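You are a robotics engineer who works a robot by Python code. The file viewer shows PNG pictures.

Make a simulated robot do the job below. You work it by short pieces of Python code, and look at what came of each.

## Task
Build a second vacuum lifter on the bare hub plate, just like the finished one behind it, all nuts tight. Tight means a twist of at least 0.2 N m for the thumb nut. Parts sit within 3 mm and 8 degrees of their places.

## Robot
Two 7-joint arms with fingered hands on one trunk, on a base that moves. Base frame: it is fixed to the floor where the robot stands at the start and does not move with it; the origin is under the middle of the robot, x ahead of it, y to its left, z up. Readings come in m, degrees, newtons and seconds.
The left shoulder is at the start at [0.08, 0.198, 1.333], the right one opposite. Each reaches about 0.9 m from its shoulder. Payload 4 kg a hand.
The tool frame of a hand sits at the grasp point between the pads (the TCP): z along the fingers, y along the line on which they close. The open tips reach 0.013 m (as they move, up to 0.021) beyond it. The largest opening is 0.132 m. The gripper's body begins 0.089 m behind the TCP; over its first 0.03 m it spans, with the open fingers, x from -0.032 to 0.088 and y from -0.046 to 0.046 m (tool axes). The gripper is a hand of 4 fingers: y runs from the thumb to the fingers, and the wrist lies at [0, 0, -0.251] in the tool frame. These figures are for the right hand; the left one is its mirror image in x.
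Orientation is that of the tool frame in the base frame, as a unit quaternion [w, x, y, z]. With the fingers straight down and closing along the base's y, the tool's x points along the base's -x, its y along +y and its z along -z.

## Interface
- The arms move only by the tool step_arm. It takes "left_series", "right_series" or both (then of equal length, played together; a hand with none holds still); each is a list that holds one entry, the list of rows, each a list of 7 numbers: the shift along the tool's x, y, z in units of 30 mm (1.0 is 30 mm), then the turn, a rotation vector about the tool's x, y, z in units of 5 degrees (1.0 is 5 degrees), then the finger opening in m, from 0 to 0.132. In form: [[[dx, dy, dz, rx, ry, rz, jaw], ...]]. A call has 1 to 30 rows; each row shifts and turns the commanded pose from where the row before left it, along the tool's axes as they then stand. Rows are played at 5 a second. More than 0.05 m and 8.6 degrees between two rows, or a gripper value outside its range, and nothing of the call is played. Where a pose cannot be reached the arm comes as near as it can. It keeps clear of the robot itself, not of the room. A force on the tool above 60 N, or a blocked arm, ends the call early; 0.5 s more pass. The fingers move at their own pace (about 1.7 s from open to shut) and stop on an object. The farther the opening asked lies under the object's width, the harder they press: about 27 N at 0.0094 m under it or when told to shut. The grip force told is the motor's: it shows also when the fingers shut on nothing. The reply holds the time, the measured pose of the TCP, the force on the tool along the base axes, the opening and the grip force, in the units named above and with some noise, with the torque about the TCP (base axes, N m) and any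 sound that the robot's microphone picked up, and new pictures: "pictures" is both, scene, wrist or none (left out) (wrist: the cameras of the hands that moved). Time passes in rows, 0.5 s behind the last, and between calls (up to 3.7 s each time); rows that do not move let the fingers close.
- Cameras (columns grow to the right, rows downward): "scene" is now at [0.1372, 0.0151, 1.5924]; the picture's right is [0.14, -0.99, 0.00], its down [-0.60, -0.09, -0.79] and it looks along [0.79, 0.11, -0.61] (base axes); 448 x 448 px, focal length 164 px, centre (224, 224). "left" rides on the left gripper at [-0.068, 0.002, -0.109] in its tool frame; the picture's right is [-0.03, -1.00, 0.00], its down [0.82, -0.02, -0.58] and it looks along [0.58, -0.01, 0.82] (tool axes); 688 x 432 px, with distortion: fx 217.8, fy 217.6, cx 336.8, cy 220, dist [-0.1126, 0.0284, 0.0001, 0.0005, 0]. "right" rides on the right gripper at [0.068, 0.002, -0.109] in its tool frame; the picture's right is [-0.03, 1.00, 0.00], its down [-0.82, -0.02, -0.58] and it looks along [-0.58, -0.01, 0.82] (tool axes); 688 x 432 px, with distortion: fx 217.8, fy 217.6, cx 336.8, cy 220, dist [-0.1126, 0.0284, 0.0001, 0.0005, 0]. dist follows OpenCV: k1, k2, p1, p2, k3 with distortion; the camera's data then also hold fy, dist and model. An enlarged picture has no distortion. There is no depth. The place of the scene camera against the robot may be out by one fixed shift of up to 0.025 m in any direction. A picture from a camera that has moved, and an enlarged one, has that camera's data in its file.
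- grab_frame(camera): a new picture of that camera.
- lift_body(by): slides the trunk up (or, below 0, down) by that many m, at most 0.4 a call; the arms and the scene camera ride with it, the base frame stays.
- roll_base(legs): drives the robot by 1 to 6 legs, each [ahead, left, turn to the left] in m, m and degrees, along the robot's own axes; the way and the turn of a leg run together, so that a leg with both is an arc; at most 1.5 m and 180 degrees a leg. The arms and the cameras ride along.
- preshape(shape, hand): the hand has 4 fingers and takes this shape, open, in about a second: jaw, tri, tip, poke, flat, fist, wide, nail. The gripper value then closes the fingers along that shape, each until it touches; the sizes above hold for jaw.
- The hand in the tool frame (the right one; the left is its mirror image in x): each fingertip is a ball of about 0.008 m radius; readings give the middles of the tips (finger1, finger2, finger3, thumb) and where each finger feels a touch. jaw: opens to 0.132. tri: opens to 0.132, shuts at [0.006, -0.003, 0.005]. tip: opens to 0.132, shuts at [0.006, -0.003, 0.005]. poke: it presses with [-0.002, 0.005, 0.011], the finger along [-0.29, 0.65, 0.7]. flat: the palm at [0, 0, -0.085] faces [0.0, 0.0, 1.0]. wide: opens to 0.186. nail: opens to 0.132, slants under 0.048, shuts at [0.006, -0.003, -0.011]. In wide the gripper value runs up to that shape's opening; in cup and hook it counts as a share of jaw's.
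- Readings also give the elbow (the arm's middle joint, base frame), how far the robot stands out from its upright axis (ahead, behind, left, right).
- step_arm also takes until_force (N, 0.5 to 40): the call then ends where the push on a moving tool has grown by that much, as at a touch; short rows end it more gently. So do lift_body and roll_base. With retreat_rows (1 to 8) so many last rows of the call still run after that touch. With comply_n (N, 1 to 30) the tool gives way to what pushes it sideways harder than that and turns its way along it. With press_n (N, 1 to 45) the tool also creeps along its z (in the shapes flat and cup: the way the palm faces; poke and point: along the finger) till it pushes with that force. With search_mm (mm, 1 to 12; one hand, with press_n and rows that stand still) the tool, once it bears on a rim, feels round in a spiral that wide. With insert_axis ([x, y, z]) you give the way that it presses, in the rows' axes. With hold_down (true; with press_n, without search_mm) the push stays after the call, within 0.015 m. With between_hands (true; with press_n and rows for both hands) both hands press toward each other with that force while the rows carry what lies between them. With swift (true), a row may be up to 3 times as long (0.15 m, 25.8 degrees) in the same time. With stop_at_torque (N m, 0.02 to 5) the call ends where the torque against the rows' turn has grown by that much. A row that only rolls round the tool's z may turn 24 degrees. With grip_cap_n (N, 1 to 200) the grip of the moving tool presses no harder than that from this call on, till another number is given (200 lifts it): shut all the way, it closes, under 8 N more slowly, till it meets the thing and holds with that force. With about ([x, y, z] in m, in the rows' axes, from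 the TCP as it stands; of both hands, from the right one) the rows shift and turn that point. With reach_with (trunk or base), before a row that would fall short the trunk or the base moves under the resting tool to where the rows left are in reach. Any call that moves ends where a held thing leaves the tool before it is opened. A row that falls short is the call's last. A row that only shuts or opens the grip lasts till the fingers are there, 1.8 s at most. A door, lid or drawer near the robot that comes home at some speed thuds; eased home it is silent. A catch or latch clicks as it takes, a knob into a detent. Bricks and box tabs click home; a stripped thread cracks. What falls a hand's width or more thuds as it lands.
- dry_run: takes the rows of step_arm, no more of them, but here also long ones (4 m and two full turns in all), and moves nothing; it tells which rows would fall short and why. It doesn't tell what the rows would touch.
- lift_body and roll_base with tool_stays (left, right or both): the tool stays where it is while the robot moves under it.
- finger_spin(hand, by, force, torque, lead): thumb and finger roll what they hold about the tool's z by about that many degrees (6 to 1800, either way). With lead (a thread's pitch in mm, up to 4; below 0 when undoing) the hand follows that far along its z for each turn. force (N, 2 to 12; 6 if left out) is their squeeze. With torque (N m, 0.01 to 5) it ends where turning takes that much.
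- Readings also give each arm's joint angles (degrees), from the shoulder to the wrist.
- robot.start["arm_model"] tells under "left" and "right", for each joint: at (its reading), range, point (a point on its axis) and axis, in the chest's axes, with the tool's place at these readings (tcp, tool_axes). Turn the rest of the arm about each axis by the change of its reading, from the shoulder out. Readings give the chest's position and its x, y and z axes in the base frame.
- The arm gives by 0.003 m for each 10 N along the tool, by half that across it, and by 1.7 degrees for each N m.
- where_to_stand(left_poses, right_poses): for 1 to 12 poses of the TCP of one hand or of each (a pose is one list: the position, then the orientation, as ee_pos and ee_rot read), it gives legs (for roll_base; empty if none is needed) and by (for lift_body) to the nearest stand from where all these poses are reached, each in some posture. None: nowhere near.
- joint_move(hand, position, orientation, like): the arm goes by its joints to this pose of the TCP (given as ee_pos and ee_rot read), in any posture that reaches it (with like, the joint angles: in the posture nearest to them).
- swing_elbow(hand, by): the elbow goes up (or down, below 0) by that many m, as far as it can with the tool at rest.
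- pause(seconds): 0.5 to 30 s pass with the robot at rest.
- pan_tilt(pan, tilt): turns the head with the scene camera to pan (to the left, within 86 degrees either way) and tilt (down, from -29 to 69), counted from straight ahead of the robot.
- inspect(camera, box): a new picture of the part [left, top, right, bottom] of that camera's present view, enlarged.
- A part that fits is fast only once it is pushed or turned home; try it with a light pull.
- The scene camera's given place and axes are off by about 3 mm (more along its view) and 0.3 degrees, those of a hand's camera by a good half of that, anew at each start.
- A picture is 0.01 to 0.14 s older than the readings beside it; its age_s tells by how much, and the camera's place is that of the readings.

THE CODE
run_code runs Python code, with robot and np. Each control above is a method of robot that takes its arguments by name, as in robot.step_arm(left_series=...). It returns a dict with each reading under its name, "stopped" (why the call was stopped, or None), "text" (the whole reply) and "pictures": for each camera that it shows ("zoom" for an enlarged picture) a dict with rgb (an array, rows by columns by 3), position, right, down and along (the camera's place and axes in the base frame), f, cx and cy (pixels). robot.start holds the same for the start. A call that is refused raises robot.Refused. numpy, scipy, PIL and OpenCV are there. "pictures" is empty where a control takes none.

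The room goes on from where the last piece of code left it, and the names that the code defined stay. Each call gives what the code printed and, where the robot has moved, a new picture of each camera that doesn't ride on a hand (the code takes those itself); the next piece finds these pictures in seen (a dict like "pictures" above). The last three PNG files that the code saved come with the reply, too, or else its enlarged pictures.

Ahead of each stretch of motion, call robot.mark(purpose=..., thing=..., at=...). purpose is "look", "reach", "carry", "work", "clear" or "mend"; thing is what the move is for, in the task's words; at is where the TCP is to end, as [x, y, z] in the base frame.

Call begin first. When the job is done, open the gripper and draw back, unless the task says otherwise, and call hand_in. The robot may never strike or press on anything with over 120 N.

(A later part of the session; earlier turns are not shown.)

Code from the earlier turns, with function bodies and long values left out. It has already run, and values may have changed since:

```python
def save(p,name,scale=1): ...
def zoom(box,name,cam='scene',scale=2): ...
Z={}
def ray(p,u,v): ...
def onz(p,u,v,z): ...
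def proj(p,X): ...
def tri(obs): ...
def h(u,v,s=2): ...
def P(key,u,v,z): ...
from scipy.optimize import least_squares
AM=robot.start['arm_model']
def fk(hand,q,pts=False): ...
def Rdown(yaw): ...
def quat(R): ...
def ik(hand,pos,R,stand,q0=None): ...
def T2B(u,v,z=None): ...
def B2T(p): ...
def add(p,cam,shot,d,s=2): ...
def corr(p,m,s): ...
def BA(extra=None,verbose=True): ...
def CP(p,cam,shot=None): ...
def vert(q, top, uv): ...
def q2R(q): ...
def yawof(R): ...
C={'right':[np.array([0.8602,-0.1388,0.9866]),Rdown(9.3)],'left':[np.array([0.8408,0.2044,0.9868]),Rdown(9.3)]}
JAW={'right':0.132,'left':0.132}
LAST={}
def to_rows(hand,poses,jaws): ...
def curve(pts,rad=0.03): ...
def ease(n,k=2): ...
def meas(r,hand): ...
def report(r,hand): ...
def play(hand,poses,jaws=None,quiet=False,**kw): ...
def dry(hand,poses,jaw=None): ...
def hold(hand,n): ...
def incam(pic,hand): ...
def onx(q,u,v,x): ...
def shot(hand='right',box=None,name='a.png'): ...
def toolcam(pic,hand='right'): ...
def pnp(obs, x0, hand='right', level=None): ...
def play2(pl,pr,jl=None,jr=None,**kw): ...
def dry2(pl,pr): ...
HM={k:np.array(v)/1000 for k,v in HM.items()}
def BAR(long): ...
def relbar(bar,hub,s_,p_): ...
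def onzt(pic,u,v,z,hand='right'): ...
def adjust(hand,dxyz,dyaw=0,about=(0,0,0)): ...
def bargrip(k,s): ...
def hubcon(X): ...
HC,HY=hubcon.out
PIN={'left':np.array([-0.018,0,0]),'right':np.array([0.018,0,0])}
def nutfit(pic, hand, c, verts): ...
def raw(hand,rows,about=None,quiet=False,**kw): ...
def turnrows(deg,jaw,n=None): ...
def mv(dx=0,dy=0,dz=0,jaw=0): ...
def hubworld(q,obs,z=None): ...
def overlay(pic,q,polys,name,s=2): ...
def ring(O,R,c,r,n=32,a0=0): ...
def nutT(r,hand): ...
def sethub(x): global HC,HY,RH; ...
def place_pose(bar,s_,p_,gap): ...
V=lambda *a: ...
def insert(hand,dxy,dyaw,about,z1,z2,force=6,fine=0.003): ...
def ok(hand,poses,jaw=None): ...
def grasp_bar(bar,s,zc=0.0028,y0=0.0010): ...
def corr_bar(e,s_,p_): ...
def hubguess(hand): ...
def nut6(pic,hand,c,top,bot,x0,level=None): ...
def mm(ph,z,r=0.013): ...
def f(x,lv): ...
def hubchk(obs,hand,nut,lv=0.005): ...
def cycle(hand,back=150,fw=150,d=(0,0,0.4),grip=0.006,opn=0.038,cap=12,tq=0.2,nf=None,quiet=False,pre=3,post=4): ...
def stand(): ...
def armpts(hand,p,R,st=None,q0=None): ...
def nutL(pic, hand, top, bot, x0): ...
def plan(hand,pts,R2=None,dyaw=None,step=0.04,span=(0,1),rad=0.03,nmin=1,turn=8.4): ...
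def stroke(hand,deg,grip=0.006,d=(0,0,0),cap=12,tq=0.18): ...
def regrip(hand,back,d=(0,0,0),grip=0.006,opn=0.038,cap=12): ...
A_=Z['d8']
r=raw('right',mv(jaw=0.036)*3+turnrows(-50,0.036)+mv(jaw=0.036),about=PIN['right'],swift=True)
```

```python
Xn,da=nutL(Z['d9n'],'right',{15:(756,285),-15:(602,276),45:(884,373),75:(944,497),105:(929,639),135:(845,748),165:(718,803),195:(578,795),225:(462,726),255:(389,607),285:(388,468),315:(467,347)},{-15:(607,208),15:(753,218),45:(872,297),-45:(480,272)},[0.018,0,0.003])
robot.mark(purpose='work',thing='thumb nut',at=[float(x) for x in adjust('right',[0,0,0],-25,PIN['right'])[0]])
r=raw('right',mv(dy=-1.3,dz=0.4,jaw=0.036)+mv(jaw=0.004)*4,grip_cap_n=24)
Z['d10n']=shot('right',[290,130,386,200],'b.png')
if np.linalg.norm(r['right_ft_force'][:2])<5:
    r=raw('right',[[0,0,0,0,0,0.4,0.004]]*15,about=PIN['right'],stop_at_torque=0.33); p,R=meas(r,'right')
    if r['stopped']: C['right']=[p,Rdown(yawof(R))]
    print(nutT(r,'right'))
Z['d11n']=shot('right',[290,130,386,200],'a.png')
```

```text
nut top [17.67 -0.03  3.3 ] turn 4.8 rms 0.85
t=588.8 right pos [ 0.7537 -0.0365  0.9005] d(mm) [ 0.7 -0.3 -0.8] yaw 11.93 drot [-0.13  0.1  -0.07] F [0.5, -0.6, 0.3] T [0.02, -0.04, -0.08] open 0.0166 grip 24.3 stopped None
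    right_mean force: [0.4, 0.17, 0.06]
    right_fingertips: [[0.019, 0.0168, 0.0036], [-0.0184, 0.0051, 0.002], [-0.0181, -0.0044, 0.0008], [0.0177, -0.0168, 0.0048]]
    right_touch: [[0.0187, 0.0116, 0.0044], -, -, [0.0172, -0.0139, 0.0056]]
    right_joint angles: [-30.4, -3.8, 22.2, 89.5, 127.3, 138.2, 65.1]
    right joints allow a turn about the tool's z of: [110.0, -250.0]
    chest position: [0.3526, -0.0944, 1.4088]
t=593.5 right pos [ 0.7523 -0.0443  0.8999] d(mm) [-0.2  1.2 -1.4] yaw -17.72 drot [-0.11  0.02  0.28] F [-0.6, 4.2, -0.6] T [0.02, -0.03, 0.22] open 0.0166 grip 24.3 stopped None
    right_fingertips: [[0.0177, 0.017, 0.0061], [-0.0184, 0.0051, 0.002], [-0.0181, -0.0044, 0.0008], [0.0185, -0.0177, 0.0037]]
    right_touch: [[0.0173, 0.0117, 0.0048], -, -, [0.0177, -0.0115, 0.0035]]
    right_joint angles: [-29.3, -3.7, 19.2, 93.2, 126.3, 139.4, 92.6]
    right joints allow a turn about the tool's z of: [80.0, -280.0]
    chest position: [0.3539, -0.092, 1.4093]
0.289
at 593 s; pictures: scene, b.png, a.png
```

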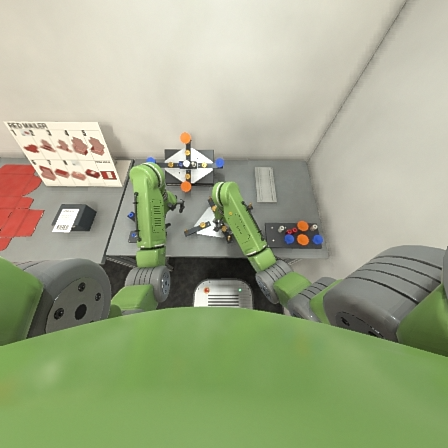

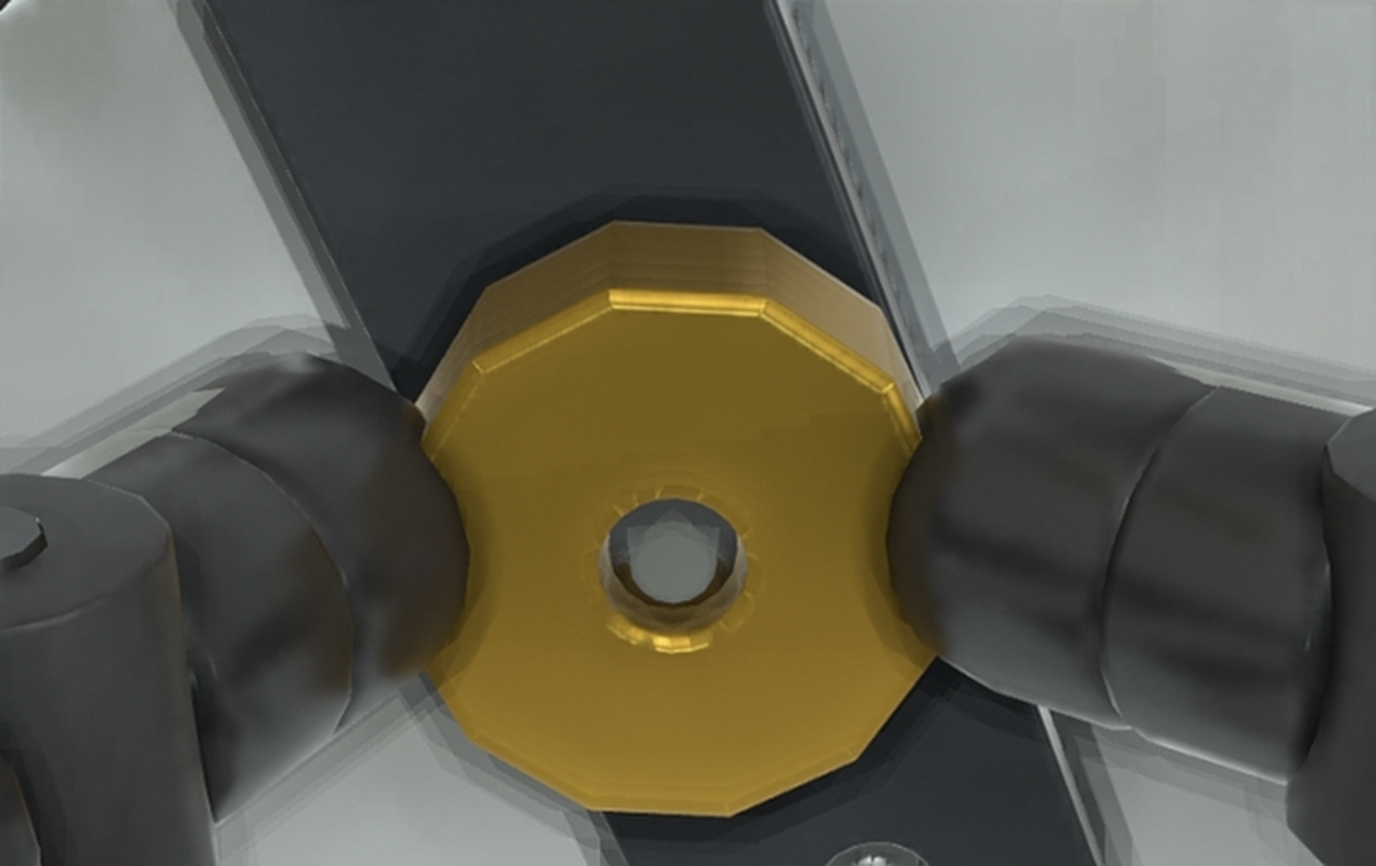

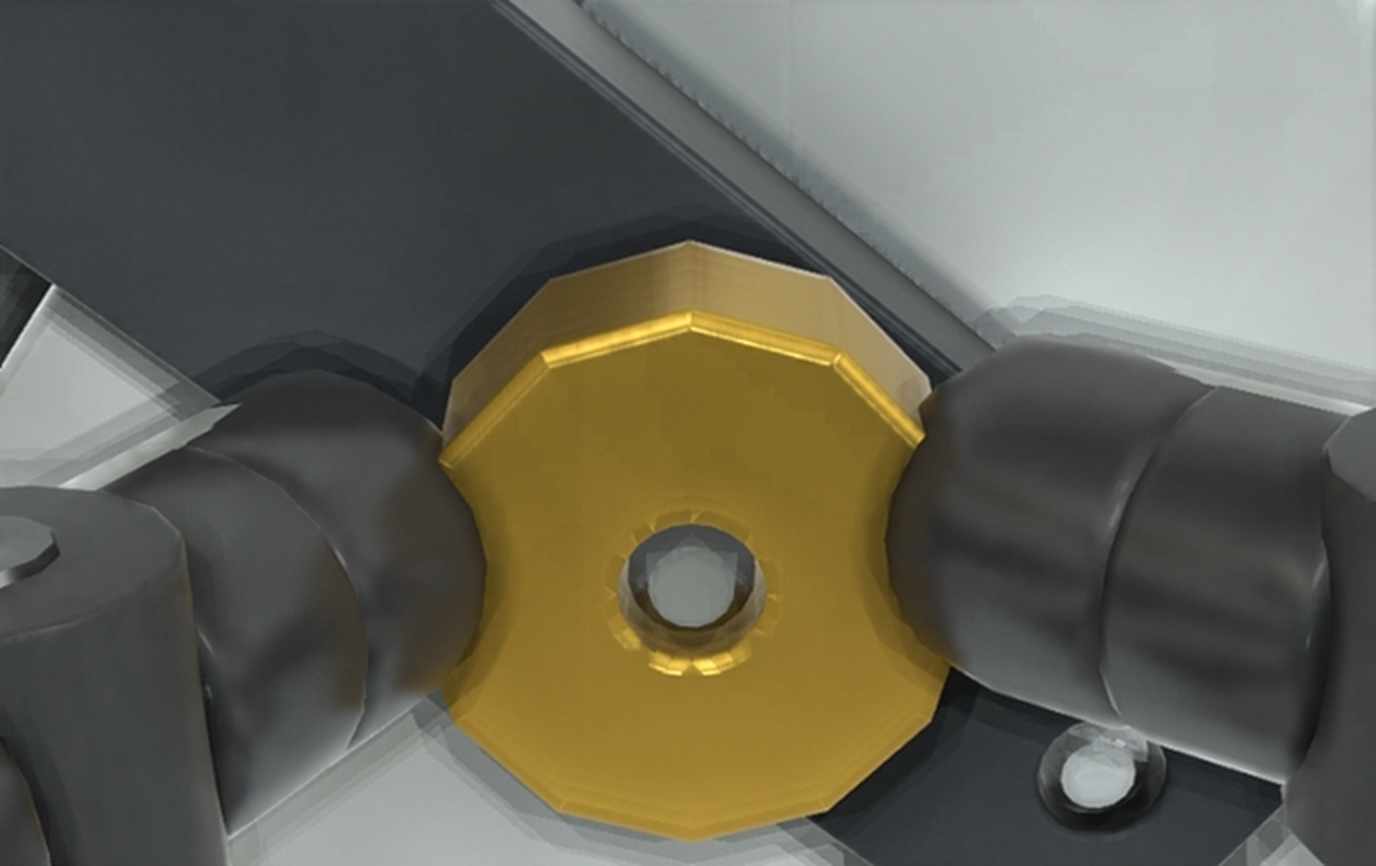

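```python
r=raw('right',mv(dx=-0.6,dy=0.3,jaw=0.002)+[[0,0,0,0,0,0.4,0.002]]*4+mv(jaw=0.002)*2,about=PIN['right'],grip_cap_n=30,stop_at_torque=0.12); p,R=meas(r,'right')
if r['stopped']: C['right']=[p,Rdown(yawof(R))]
print(nutT(r,'right'))
Z['d12n']=shot('right',[290,130,386,200],'a.png')
Z['d12']=shot('right',None,'b.png')
Z['L12']=shot('left',None,'c.png')
```

```text
t=595.4 right pos [ 0.7517 -0.0476  0.9005] d(mm) [-0.5  0.2 -0.8] yaw -25.65 drot [-0.2   0.16  0.35] F [-0.6, 2.5, 1.2] T [0.03, 0.0, 0.28] open 0.0161 grip 27.3 stopped None
    right_mean force: [-1.47, 2.78, 1.51]
    right_fingertips: [[0.0179, 0.0173, 0.0039], [-0.0184, 0.0051, 0.002], [-0.0181, -0.0044, 0.0008], [0.0183, -0.0163, 0.0039]]
    right_touch: [[0.0184, 0.0117, 0.0033], -, -, [0.0184, -0.012, 0.0038]]
    right_joint angles: [-29.0, -3.3, 18.3, 93.7, 126.2, 139.9, 100.0]
    right joints allow a turn about the tool's z of: [70.0, -280.0]
    chest position: [0.3515, -0.0928, 1.4095]
0.316
at 595 s; pictures: scene, a.png, b.png, c.png
```

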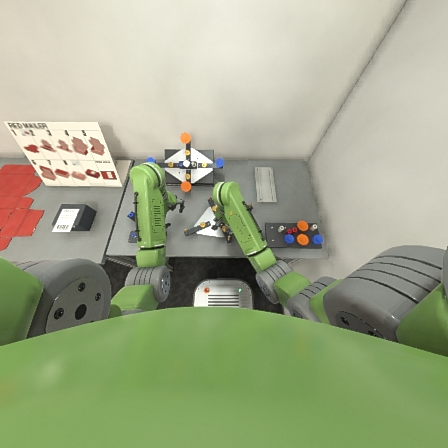

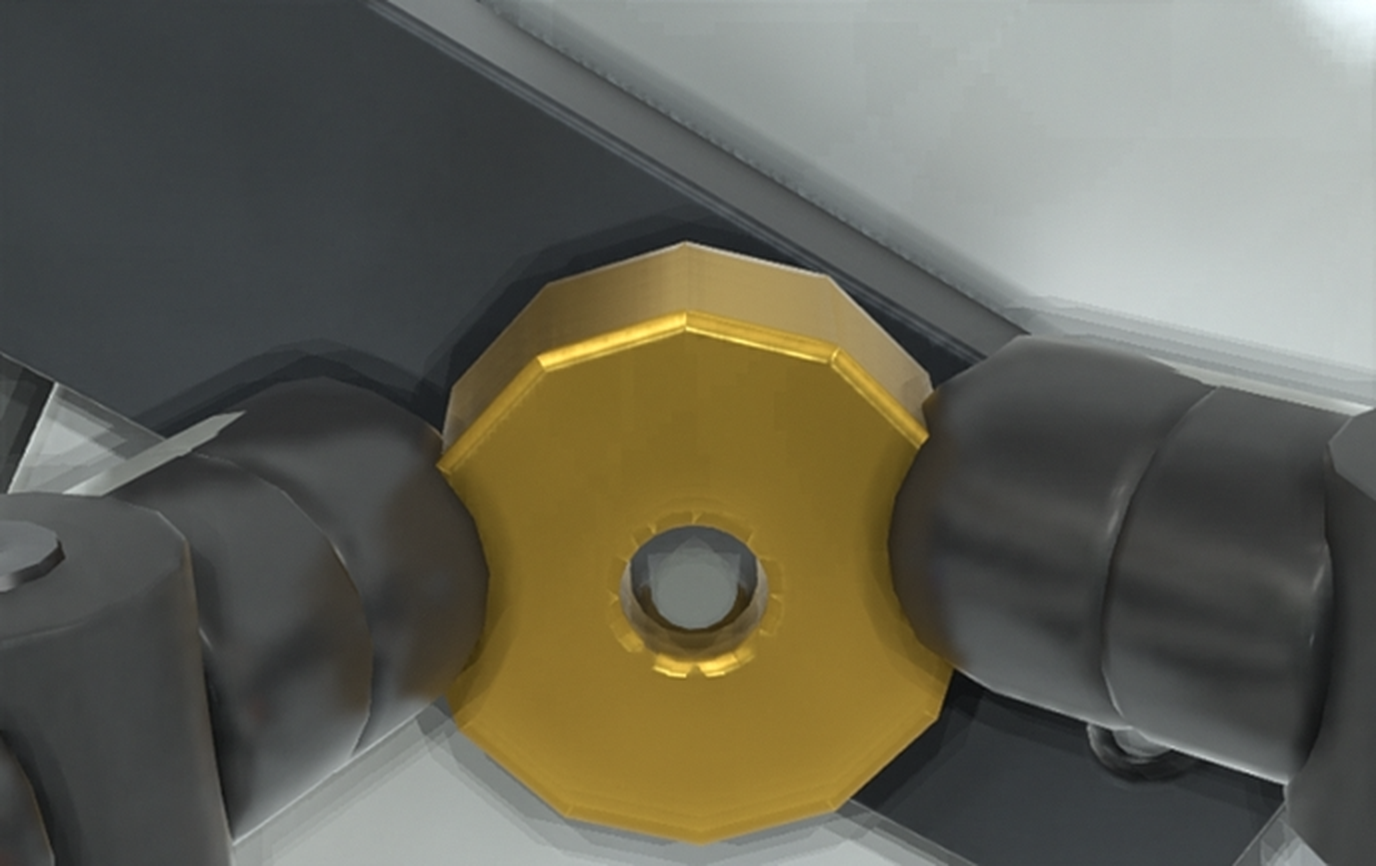

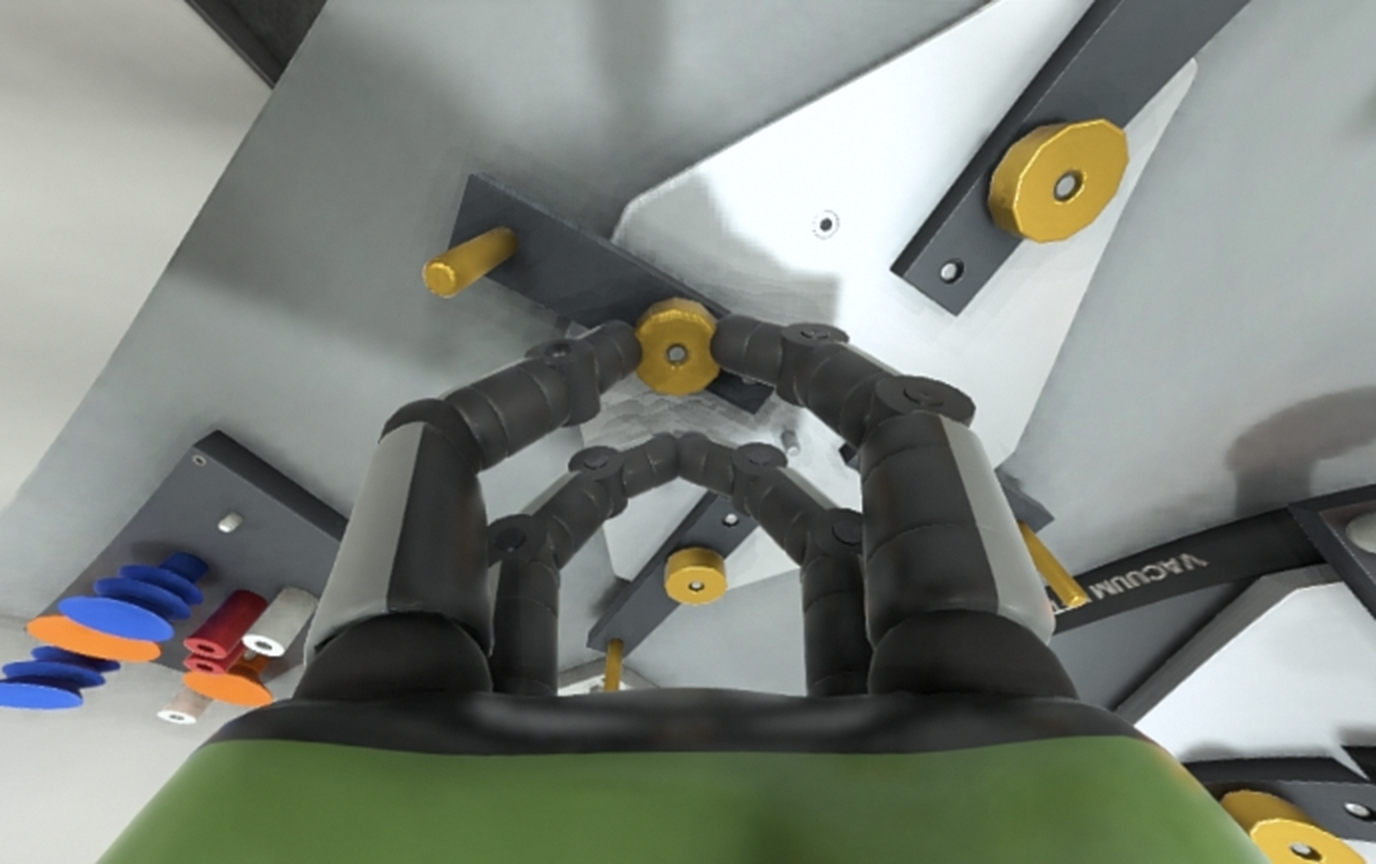

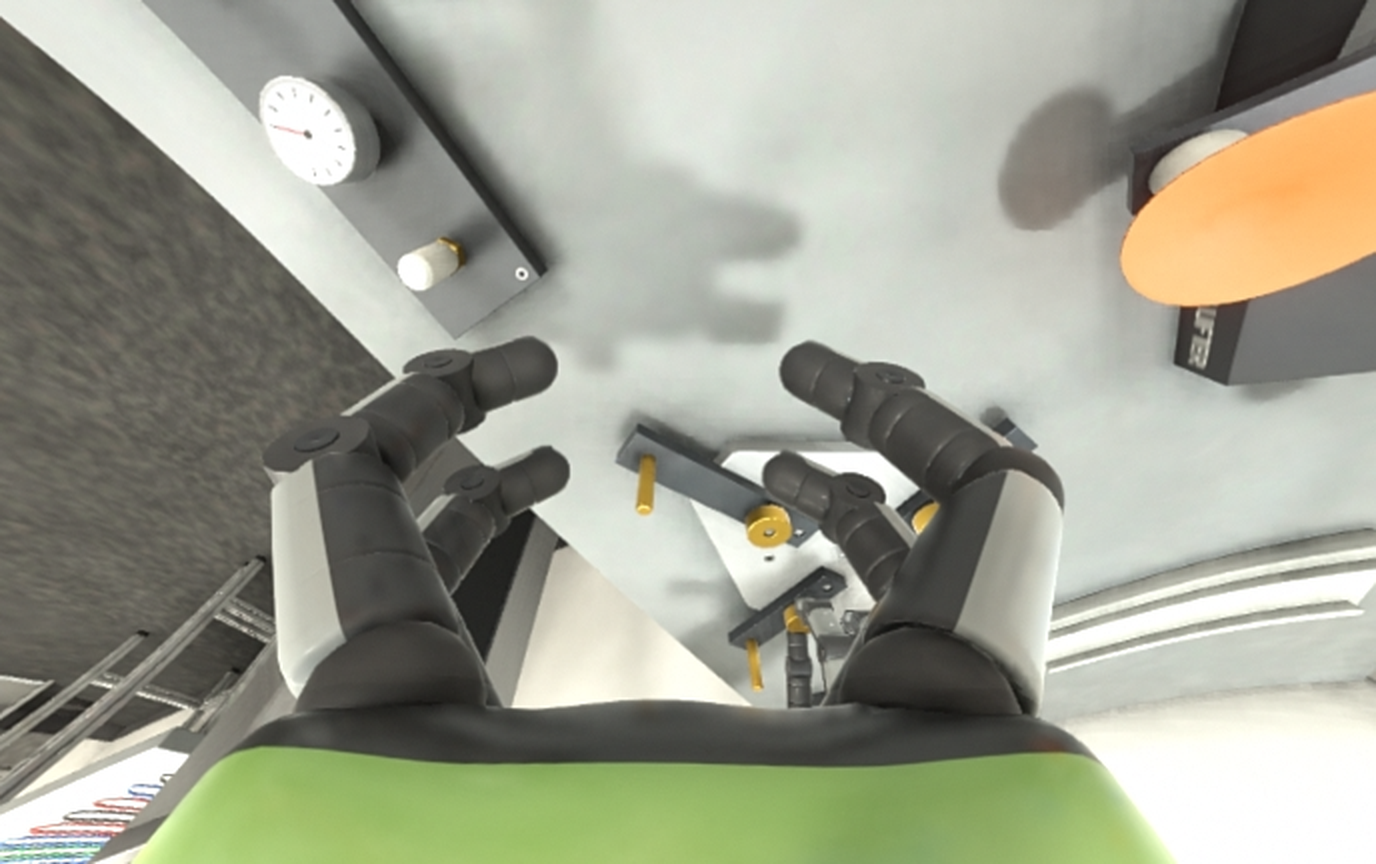

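```python
A_=Z['d12']
O,Rh=hubchk([(A_,HM['sL'],1067,186),(A_,HM['pL'],950,271),(A_,HM['scrF'],826,224),(A_,HM['cR'],793,448),(A_,HM['pR'],730,519),(A_,HM['sF'],677,355),(A_,HM['sR'],696,585)],'right',(-58,0))
Z['T5']=shot('right',[0,265,165,370],'a.png')
Z['F1']=shot('left',[115,25,255,160],'b.png')
Z['S16']=zoom([150,125,226,201],'c.png')
```

```text
pnp [-13.07  50.83  24.95] yaw,tilt [58.93  0.02  0.11] rms 0.58
stud at bar top [16.85  1.16 14.88] hub world [ 0.7854 -0.0075  0.8753] 33.28
at 595 s; pictures: a.png, b.png, c.png
```

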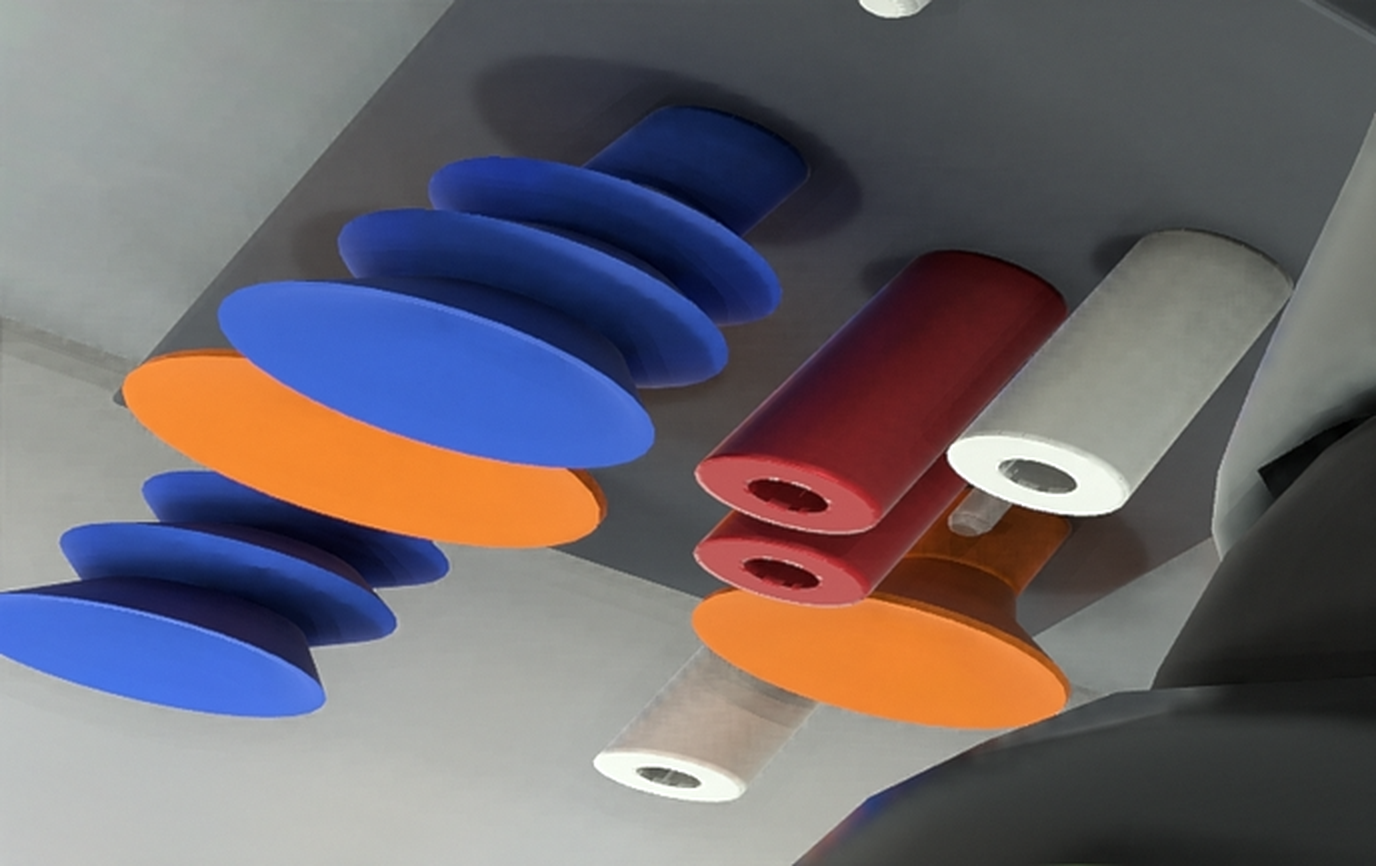

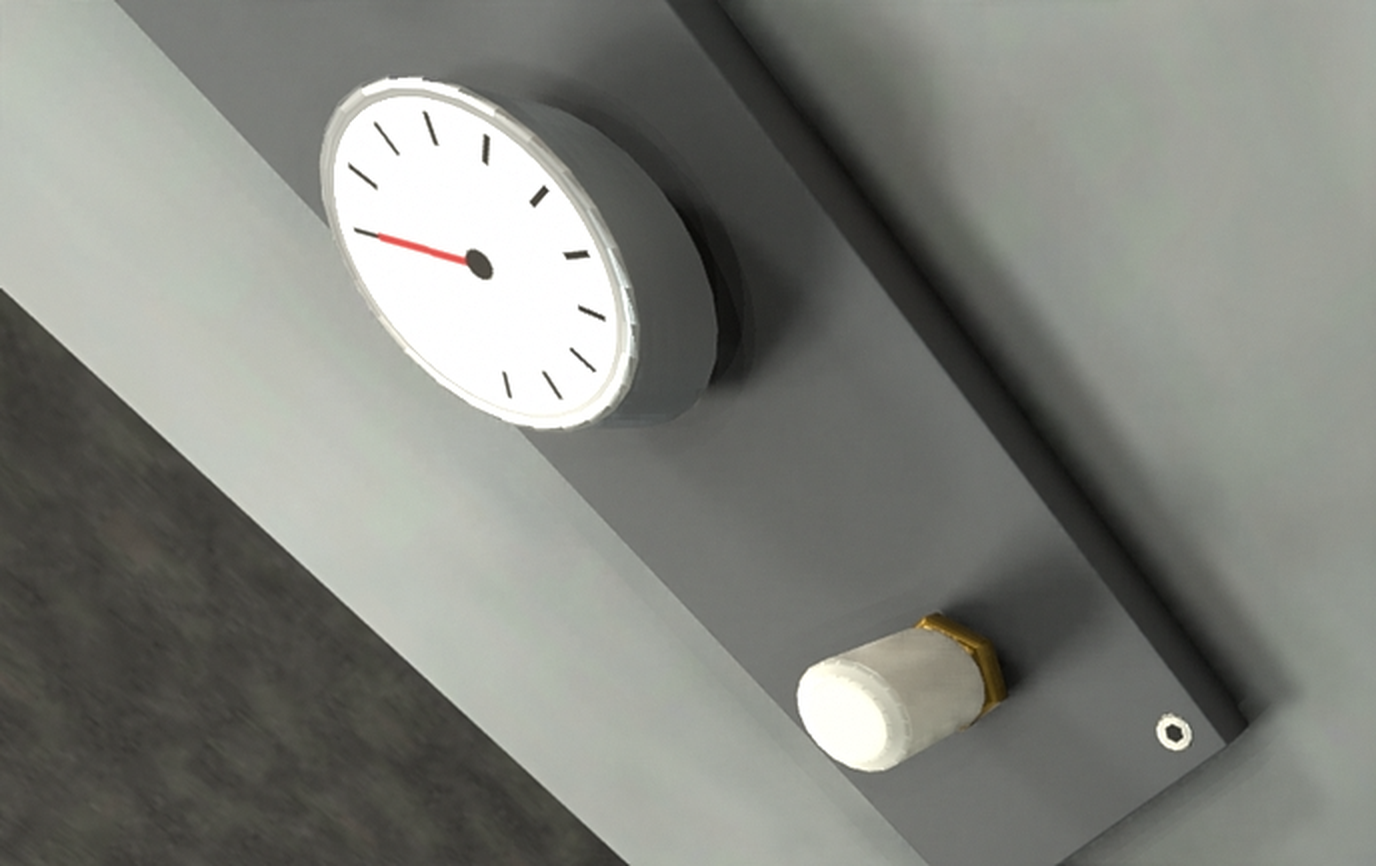

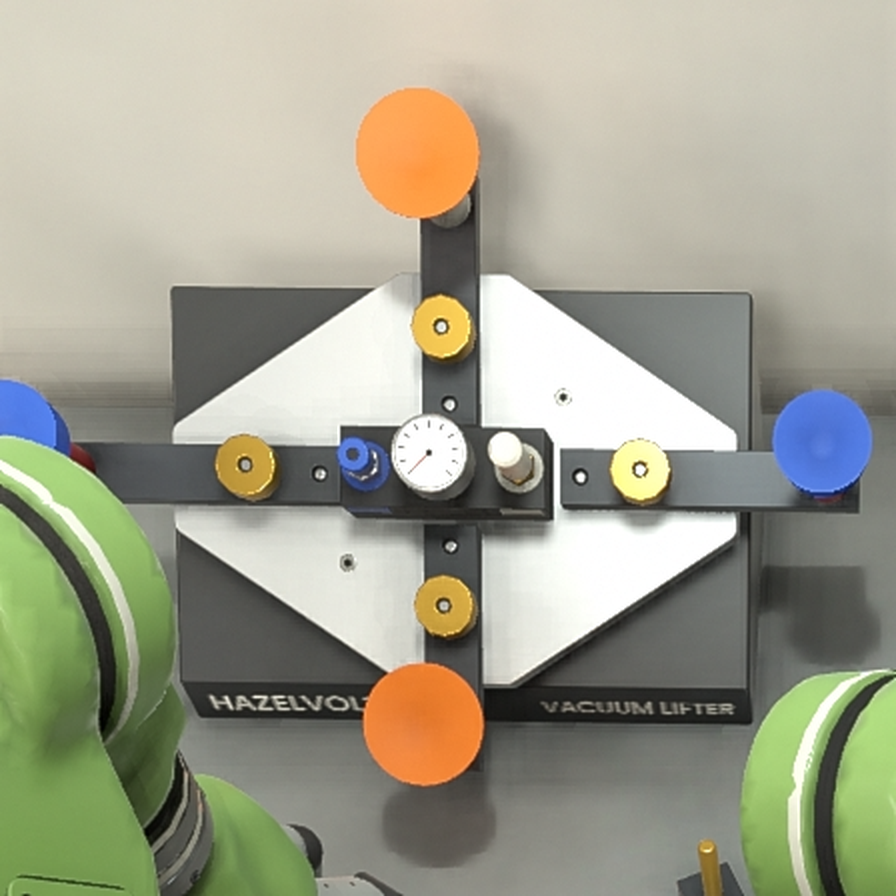

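```python
from scipy.ndimage import map_coordinates, gaussian_filter
def snap(pic,q,P,T,w):
    # P: 3-D points on an edge, T: their tangents; returns the nearest strong edge points, their normals and strengths
    im=pic.setdefault('_g',gaussian_filter(pic['rgb'].astype(float),(0.8,0.8,0)))
    uv=proj(q,P); t=proj(q,P+T*1e-4)-uv; t/=np.linalg.norm(t,axis=1)[:,None]; n=np.stack([-t[:,1],t[:,0]],1)
    s=np.arange(-w-1,w+1.01,0.25); xy=uv[:,None]+s[None,:,None]*n[:,None]
    pr=np.stack([np.mean([map_coordinates(im[...,c],[xy[...,1]+k*t[:,1,None],xy[...,0]+k*t[:,0,None]],order=1,mode='nearest') for k in (-1,0,1)],0) for c in range(3)],-1)
    g=np.linalg.norm(pr[:,8:]-pr[:,:-8],axis=2); ss=s[4:-4]; k=(g*np.exp(-0.5*(ss/w)**2)).argmax(1); st=g[np.arange(len(P)),k]
    H,W=im.shape[:2]; st[(uv[:,0]<2)|(uv[:,0]>W-3)|(uv[:,1]<2)|(uv[:,1]>H-3)]=0
    return uv+ss[k][:,None]*n,n,st
def fitcirc(views,x0,fix=None,ws=(8,4,2),thr=10,quiet=False):
    # views: (picture, camera, angles in degrees or None); x0: centre and radius of a level circle; fix: {index: sigma}
    x=np.array(x0,float); x00=x.copy()
    an=[np.radians(np.arange(0,360,4) if a is None else np.array(a,float)) for _,_,a in views]
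    U=[np.stack([np.cos(a),np.sin(a),0*a],1) for a in an]; Tn=[np.stack([-np.sin(a),np.cos(a),0*a],1) for a in an]
    for w in ws:
        E=[snap(p,q,x[:3]+x[3]*u,t,w) for (p,q,_),u,t in zip(views,U,Tn)]
        def f(x):
            e=np.concatenate([((proj(q,x[:3]+x[3]*u)-e_[0])*e_[1]).sum(1)[e_[2]>thr] for (p,q,_),u,e_ in zip(views,U,E)])
            return np.r_[e,[(x[i]-x00[i])/s_*0.3 for i,s_ in (fix or {}).items() for _ in range(20)]]
        s=least_squares(f,x,x_scale=0.001,loss='cauchy',f_scale=max(0.5,w/4)); x=s.x
    if not quiet: print((x*1000).round(2),'median px',np.median(np.abs(s.fun)).round(2),'n',len(s.fun))
    return x
def circ(x,n=48): return ring(np.array(x[:3]),np.eye(3),[0,0,0],x[3],n)
q15=CP(Z['S15'],'scene'); q5=CP(Z['T5'],'right'); q4=CP(Z['T4'],'right')
init={}
for k,a,b,r_ in [('b1',(381,516),(436,374),.02),('o2',(554,529),(365,449),.024),('b2',(752,521),(150,653),.02),('o1',(554,352),(881,657),.024),('w1',(283,377),(1037,476),.0095),('r1',(382,423),(787,496),.0095),('r2',(450,402),(782,573),.0095),('w2',(711,359),(669,776),.0095)]:
    X,e=tri([(q15,*h(*a)),(q5,*h(*b))]); print(k,X.round(4),np.round(np.array(e)*1000,1)); init[k]=np.r_[X,r_]
IT={}
for k,x in init.items():
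    print(k,end=' S15 alone '); a=fitcirc([(Z['S15'],q15,None)],x,fix={2:1e-5},ws=(5,3,2))
    print(k,end=' T5 alone  '); b=fitcirc([(Z['T5'],q5,None)],x,fix={2:1e-5},ws=(10,5,2))
    IT[k]=np.r_[x[:3],(a[3]+b[3])/2]
overlay(Z['T5'],q5,[(circ(x),(0,255,0)) for x in IT.values()],'a.png'); overlay(Z['S15'],q15,[(circ(x),(0,255,0)) for x in IT.values()],'b.png')
```

```text
b1 [ 0.7287 -0.3364  0.9072] [0.3 0.3]
o2 [ 0.7376 -0.3999  0.8969] [0.4 0.4]
b2 [ 0.7475 -0.4632  0.9069] [0.1 0.1]
o1 [ 0.8067 -0.4022  0.8969] [0.1 0.1]
w1 [ 0.7774 -0.3028  0.9045] [0.2 0.2]
r1 [ 0.7654 -0.3378  0.9044] [0. 0.]
r2 [ 0.7774 -0.3617  0.9043] [0. 0.]
w2 [ 0.809  -0.4543  0.9044] [0. 0.]
b1 S15 alone [ 729.64 -336.29  907.22   20.05] median px 0.01 n 110
b1 T5 alone  [ 729.47 -336.63  907.22   20.07] median px 0.02 n 110
o2 S15 alone [ 738.71 -399.82  896.86   25.15] median px 0.01 n 110
o2 T5 alone  [ 738.73 -401.59  896.86   25.15] median px 0.03 n 92
b2 S15 alone [ 747.87 -463.38  906.87   20.05] median px 0.02 n 110
b2 T5 alone  [ 747.69 -465.77  906.87   20.21] median px 0.07 n 88
o1 S15 alone [ 807.45 -401.76  896.88   25.14] median px 0.02 n 110
o1 T5 alone  [ 807.9  -403.51  896.88   25.15] median px 0.01 n 108
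w1 S15 alone [ 777.25 -302.98  904.54   10.05] median px 0.01 n 110
w1 T5 alone  [ 777.22 -302.36  904.54   10.16] median px 0.15 n 110
r1 S15 alone [ 765.43 -337.76  904.41    9.98] median px 0.01 n 110
r1 T5 alone  [ 765.55 -337.89  904.41   10.02] median px 0.16 n 110
r2 S15 alone [ 777.26 -361.53  904.31   10.02] median px 0.01 n 110
r2 T5 alone  [ 777.01 -361.84  904.31    9.76] median px 0.2 n 110
w2 S15 alone [ 808.97 -454.15  904.4    10.02] median px 0.01 n 110
w2 T5 alone  [ 809.15 -454.58  904.4    10.13] median px 0.24 n 110
at 595 s; pictures: a.png, b.png
```

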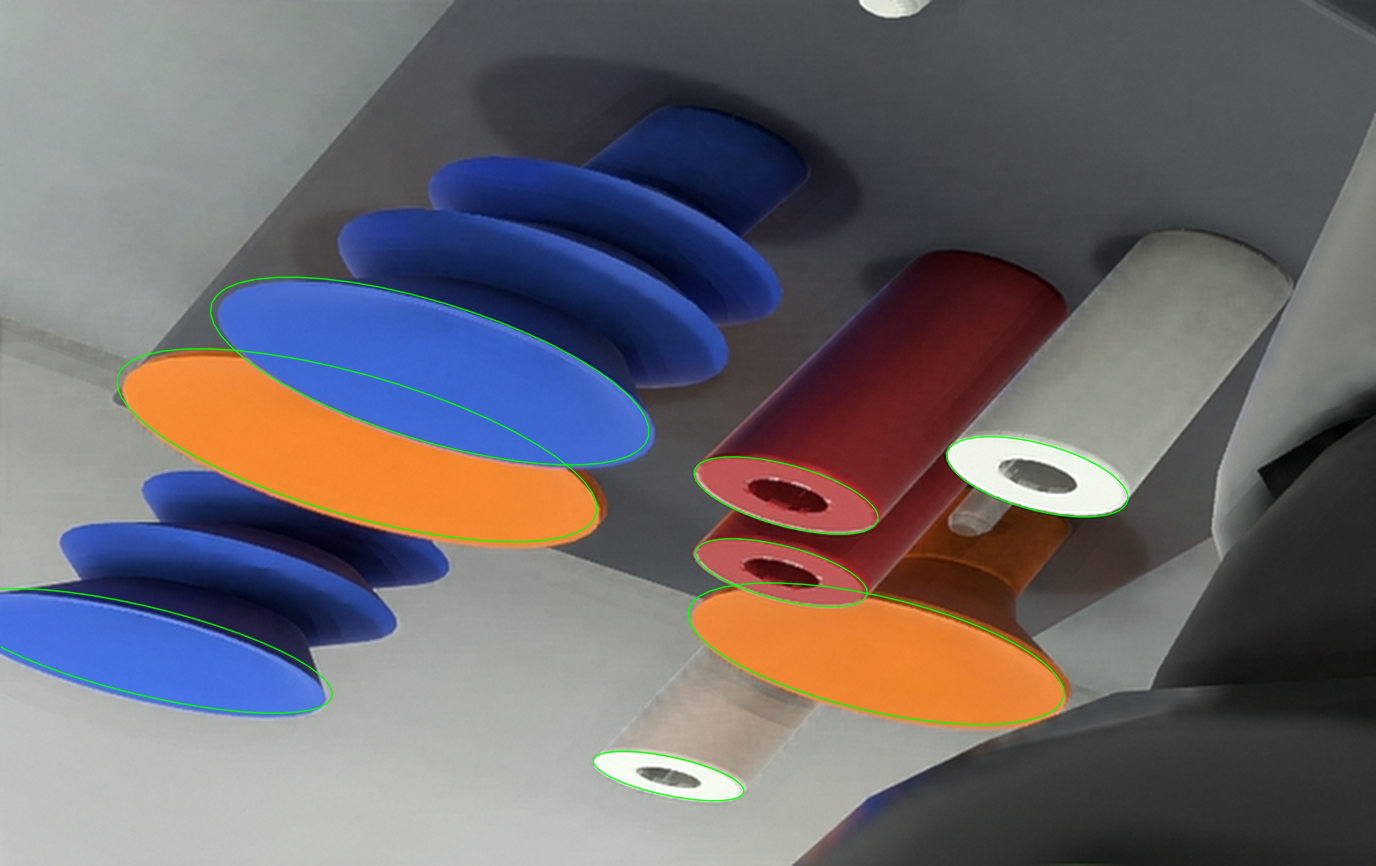

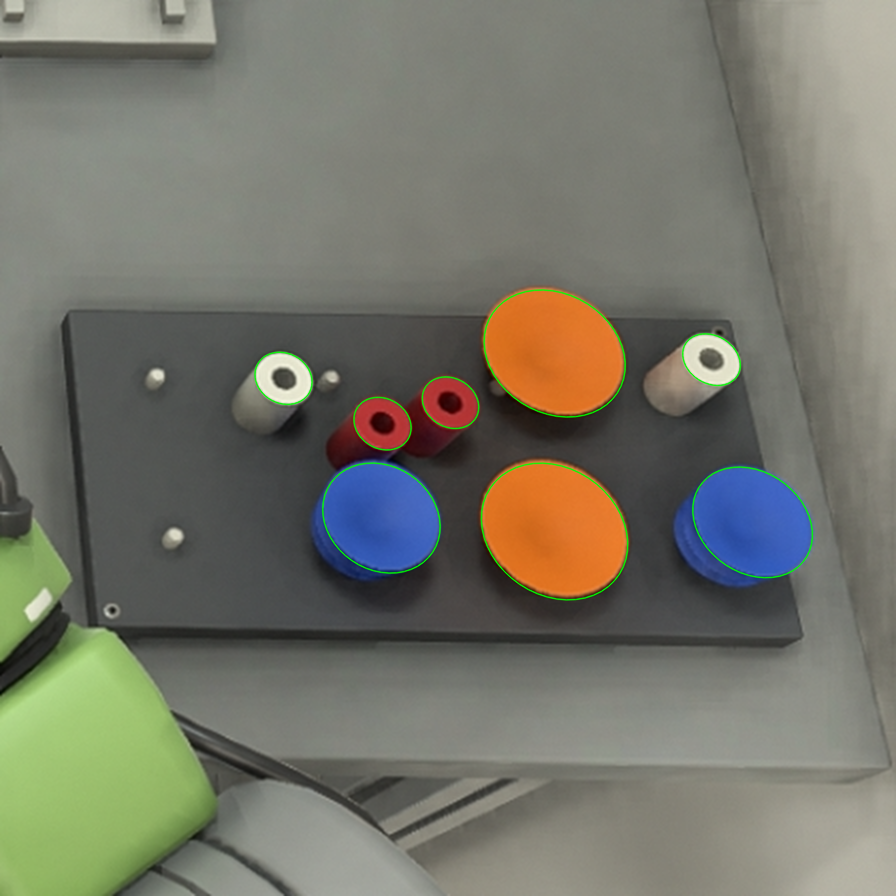

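```python
IT={'w1':[0.7773,-0.3029,0.9044,.01],'r1':[0.7654,-0.3378,0.9044,.01],'r2':[0.7773,-0.3616,0.9044,.01],'w2':[0.809,-0.4542,0.9044,.01],'b1':[0.7296,-0.3363,0.9075,.02],'o2':[0.7387,-0.3999,0.897,.025],'b2':[0.7478,-0.4634,0.9075,.02],'o1':[0.8075,-0.4018,0.897,.025]}
IT={k:np.array(v) for k,v in IT.items()}
sethub([0.7853,-0.0078,33.35])
MP=np.array([0.7261,0.3957,0.8845])
for y0 in (64.8,-115.2):
    y=yawof(C['left'][1]); ps=[]
    for t in np.linspace(0,1,7)[1:]: ps.append((C['left'][0]*(1-t)+(MP+[0,0,0.04])*t,Rdown(y+(y0-y)*t)))
    ps+=[(MP,Rdown(y0)),(MP+[0,0,0.07],Rdown(y0))]
    for t in np.linspace(0,1,7)[1:]: ps.append(((MP+[0,0,0.07])*(1-t)+(HC+[0,0,0.08])*t,Rdown(y0+58.5*t)))
    ps.append((HC+[0,0,0.022],Rdown(y0+58.5)))
    pr=[(np.array([0.75,-0.05,0.96]),C['right'][1])]+[(np.array([0.79,-0.29,0.94]),Rdown(60))]*(len(ps)-1)
    print(y0,robot.dry_run(left_series=[to_rows('left',ps,[0.05]*len(ps))],right_series=[to_rows('right',pr,[0.04]*len(ps))])['text'])
print(AM['left']['range'])
```

```text
64.8 every row is in reach
left fingertips at the last pose, as now bent (base frame): [[0.743, -0.013, 0.901], [0.763, -0.043, 0.901], [0.827, -0.002, 0.901], [0.806, 0.029, 0.901]]
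right fingertips at the last pose, as now bent (base frame): [[0.766, -0.298, 0.936], [0.794, -0.272, 0.938], [0.803, -0.277, 0.939], [0.796, -0.314, 0.936]]
-115.2 left hand would fall short: row 3, 4, 5, 6, 7, 8, 9, 10, 11, 12, 13, 14 (row 3: joint 3, 7 at its end (1 is at the shoulder); short by 0.008 m and 7.0 degrees; no clear posture reaches the last pose from here; it does with the base -0.1 m ahead and 0.0 to the left; it does with the tool turned by [-8.0, 13.0, 0.0] degrees about the base axes; with reach_with the robot looks for a place from which the rows are in reach)
left fingertips at the last pose, as now bent (base frame): [[0.827, -0.002, 0.901], [0.807, 0.029, 0.901], [0.743, -0.013, 0.901], [0.764, -0.044, 0.901]]
right fingertips at the last pose, as now bent (base frame): [[0.766, -0.298, 0.936], [0.794, -0.272, 0.938], [0.803, -0.277, 0.939], [0.796, -0.314, 0.936]]
[[-107.0, 107.0], [-66.0, 124.0], [-26.0, 95.0], [2.0, 147.0], [-164.0, 164.0], [-164.0, 164.0], [-172.0, 172.0]]
at 595 s; pictures: scene
```

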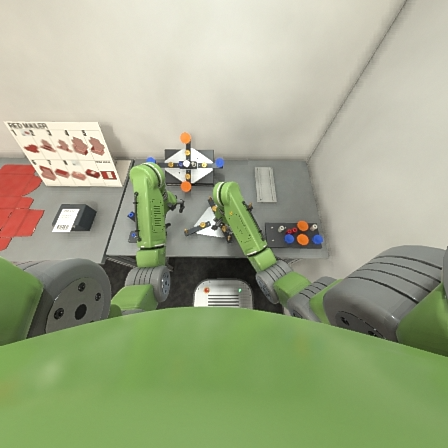

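```python
robot.mark(purpose='reach',thing='manifold block',at=[float(x) for x in MP])
r=robot.preshape(shape='jaw',hand='left'); LAST['r']=r; JAW['left']=r['left_opening']; print(JAW['left'])
pl=plan('left',[np.r_[MP[:2],0.955],MP+[0,0,0.036]],R2=Rdown(64.8),step=0.035,rad=0.03)
RT=Rdown(55); pT=IT['w1'][:3]+[0,0,0.030]-RT@PIN['right']; p0=C['right'][0]
pr=hold('right',3)+plan('right',[np.r_[p0[:2],0.96],np.r_[pT[:2],0.96],pT],R2=RT,step=0.042,span=(0.15,0.9),rad=0.025)
pl=plan('left',[np.r_[MP[:2],0.955],MP+[0,0,0.036]],R2=Rdown(64.8),step=0.035,rad=0.03,nmin=len(pr)-3)
print(len(pl),len(pr)); JAW['left']=0.056; JAW['right']=0.036
dry2(pl,pr)
```

```text
0.1263
15 18
every row is in reach
left fingertips at the last pose, as now bent (base frame): [[0.668, 0.444, 0.916], [0.653, 0.411, 0.916], [0.786, 0.348, 0.916], [0.8, 0.381, 0.915]]
right fingertips at the last pose, as now bent (base frame): [[0.763, -0.293, 0.93], [0.793, -0.271, 0.932], [0.801, -0.276, 0.933], [0.791, -0.312, 0.93]]
at 596 s; pictures: scene
```

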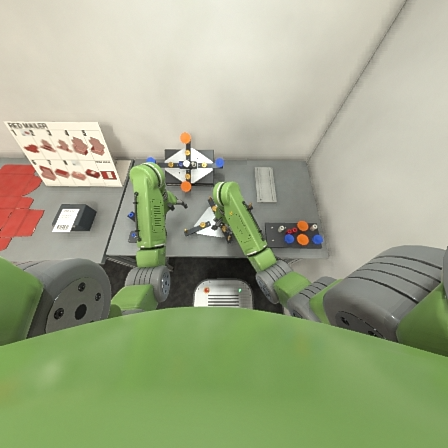

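```python
robot.mark(purpose='clear',thing='thumb nut',at=[float(x) for x in np.r_[p0[:2],0.95]])
r=play('right',hold('right',2),0.036,quiet=True); print(r['right_opening'],r.get('right_touch'))
robot.mark(purpose='reach',thing='manifold block',at=[float(x) for x in MP])
pr=pr[3:]
r=play2(pl+[pl[-1]]*2,pr,0.056,0.036)
Z['M1']=shot('left',None,'a.png')
Z['M1z']=shot('left',[250,80,430,280],'b.png')
Z['W1']=shot('right',None,'c.png')
```

```text
0.0371 None
t=601.8 left pos [0.7254 0.3971 0.9188] d(mm) [-0.7  1.4 -1.7] yaw 64.52 drot [-0.25 -0.03 -0.28] F [0.0, -0.5, 0.1] T [-0.03, 0.03, 0.0] open 0.0561 grip 0.1 stopped None
    left_mean force: [-0.09, 0.03, -0.31]
    left_fingertips: [[-0.0174, 0.0359, 0.0051], [0.0178, 0.0362, 0.0044], [0.0174, -0.0351, 0.0046], [-0.0175, -0.0357, 0.0053]]
    left_joint angles: [31.7, 0.3, 35.3, 69.3, 131.4, 132.7, -115.2]
    left joints allow a turn about the tool's z of: [60.0, -290.0]
    right joints allow a turn about the tool's z of: [210.0, -60.0]
    chest position: [0.3531, -0.0939, 1.4105]
t=601.8 right pos [ 0.787  -0.2887  0.9334] d(mm) [-0.6 -0.5 -1. ] yaw 55.03 drot [0.   0.   0.03] F [0.0, 0.9, -0.3] T [0.02, -0.01, -0.01] open 0.0371 grip 0.1 stopped None
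    right_mean force: [0.0, -0.15, -0.47]
    right_fingertips: [[0.018, 0.0254, 0.0046], [-0.0182, 0.0248, 0.0047], [-0.0181, -0.026, 0.0046], [0.0198, -0.0262, 0.005]]
    right_joint angles: [11.4, -26.9, 50.7, 84.8, 126.7, 139.2, -20.5]
    left joints allow a turn about the tool's z of: [60.0, -290.0]
    right joints allow a turn about the tool's z of: [210.0, -60.0]
    chest position: [0.3531, -0.0939, 1.4105]
at 602 s; pictures: scene, a.png, b.png, c.png
```

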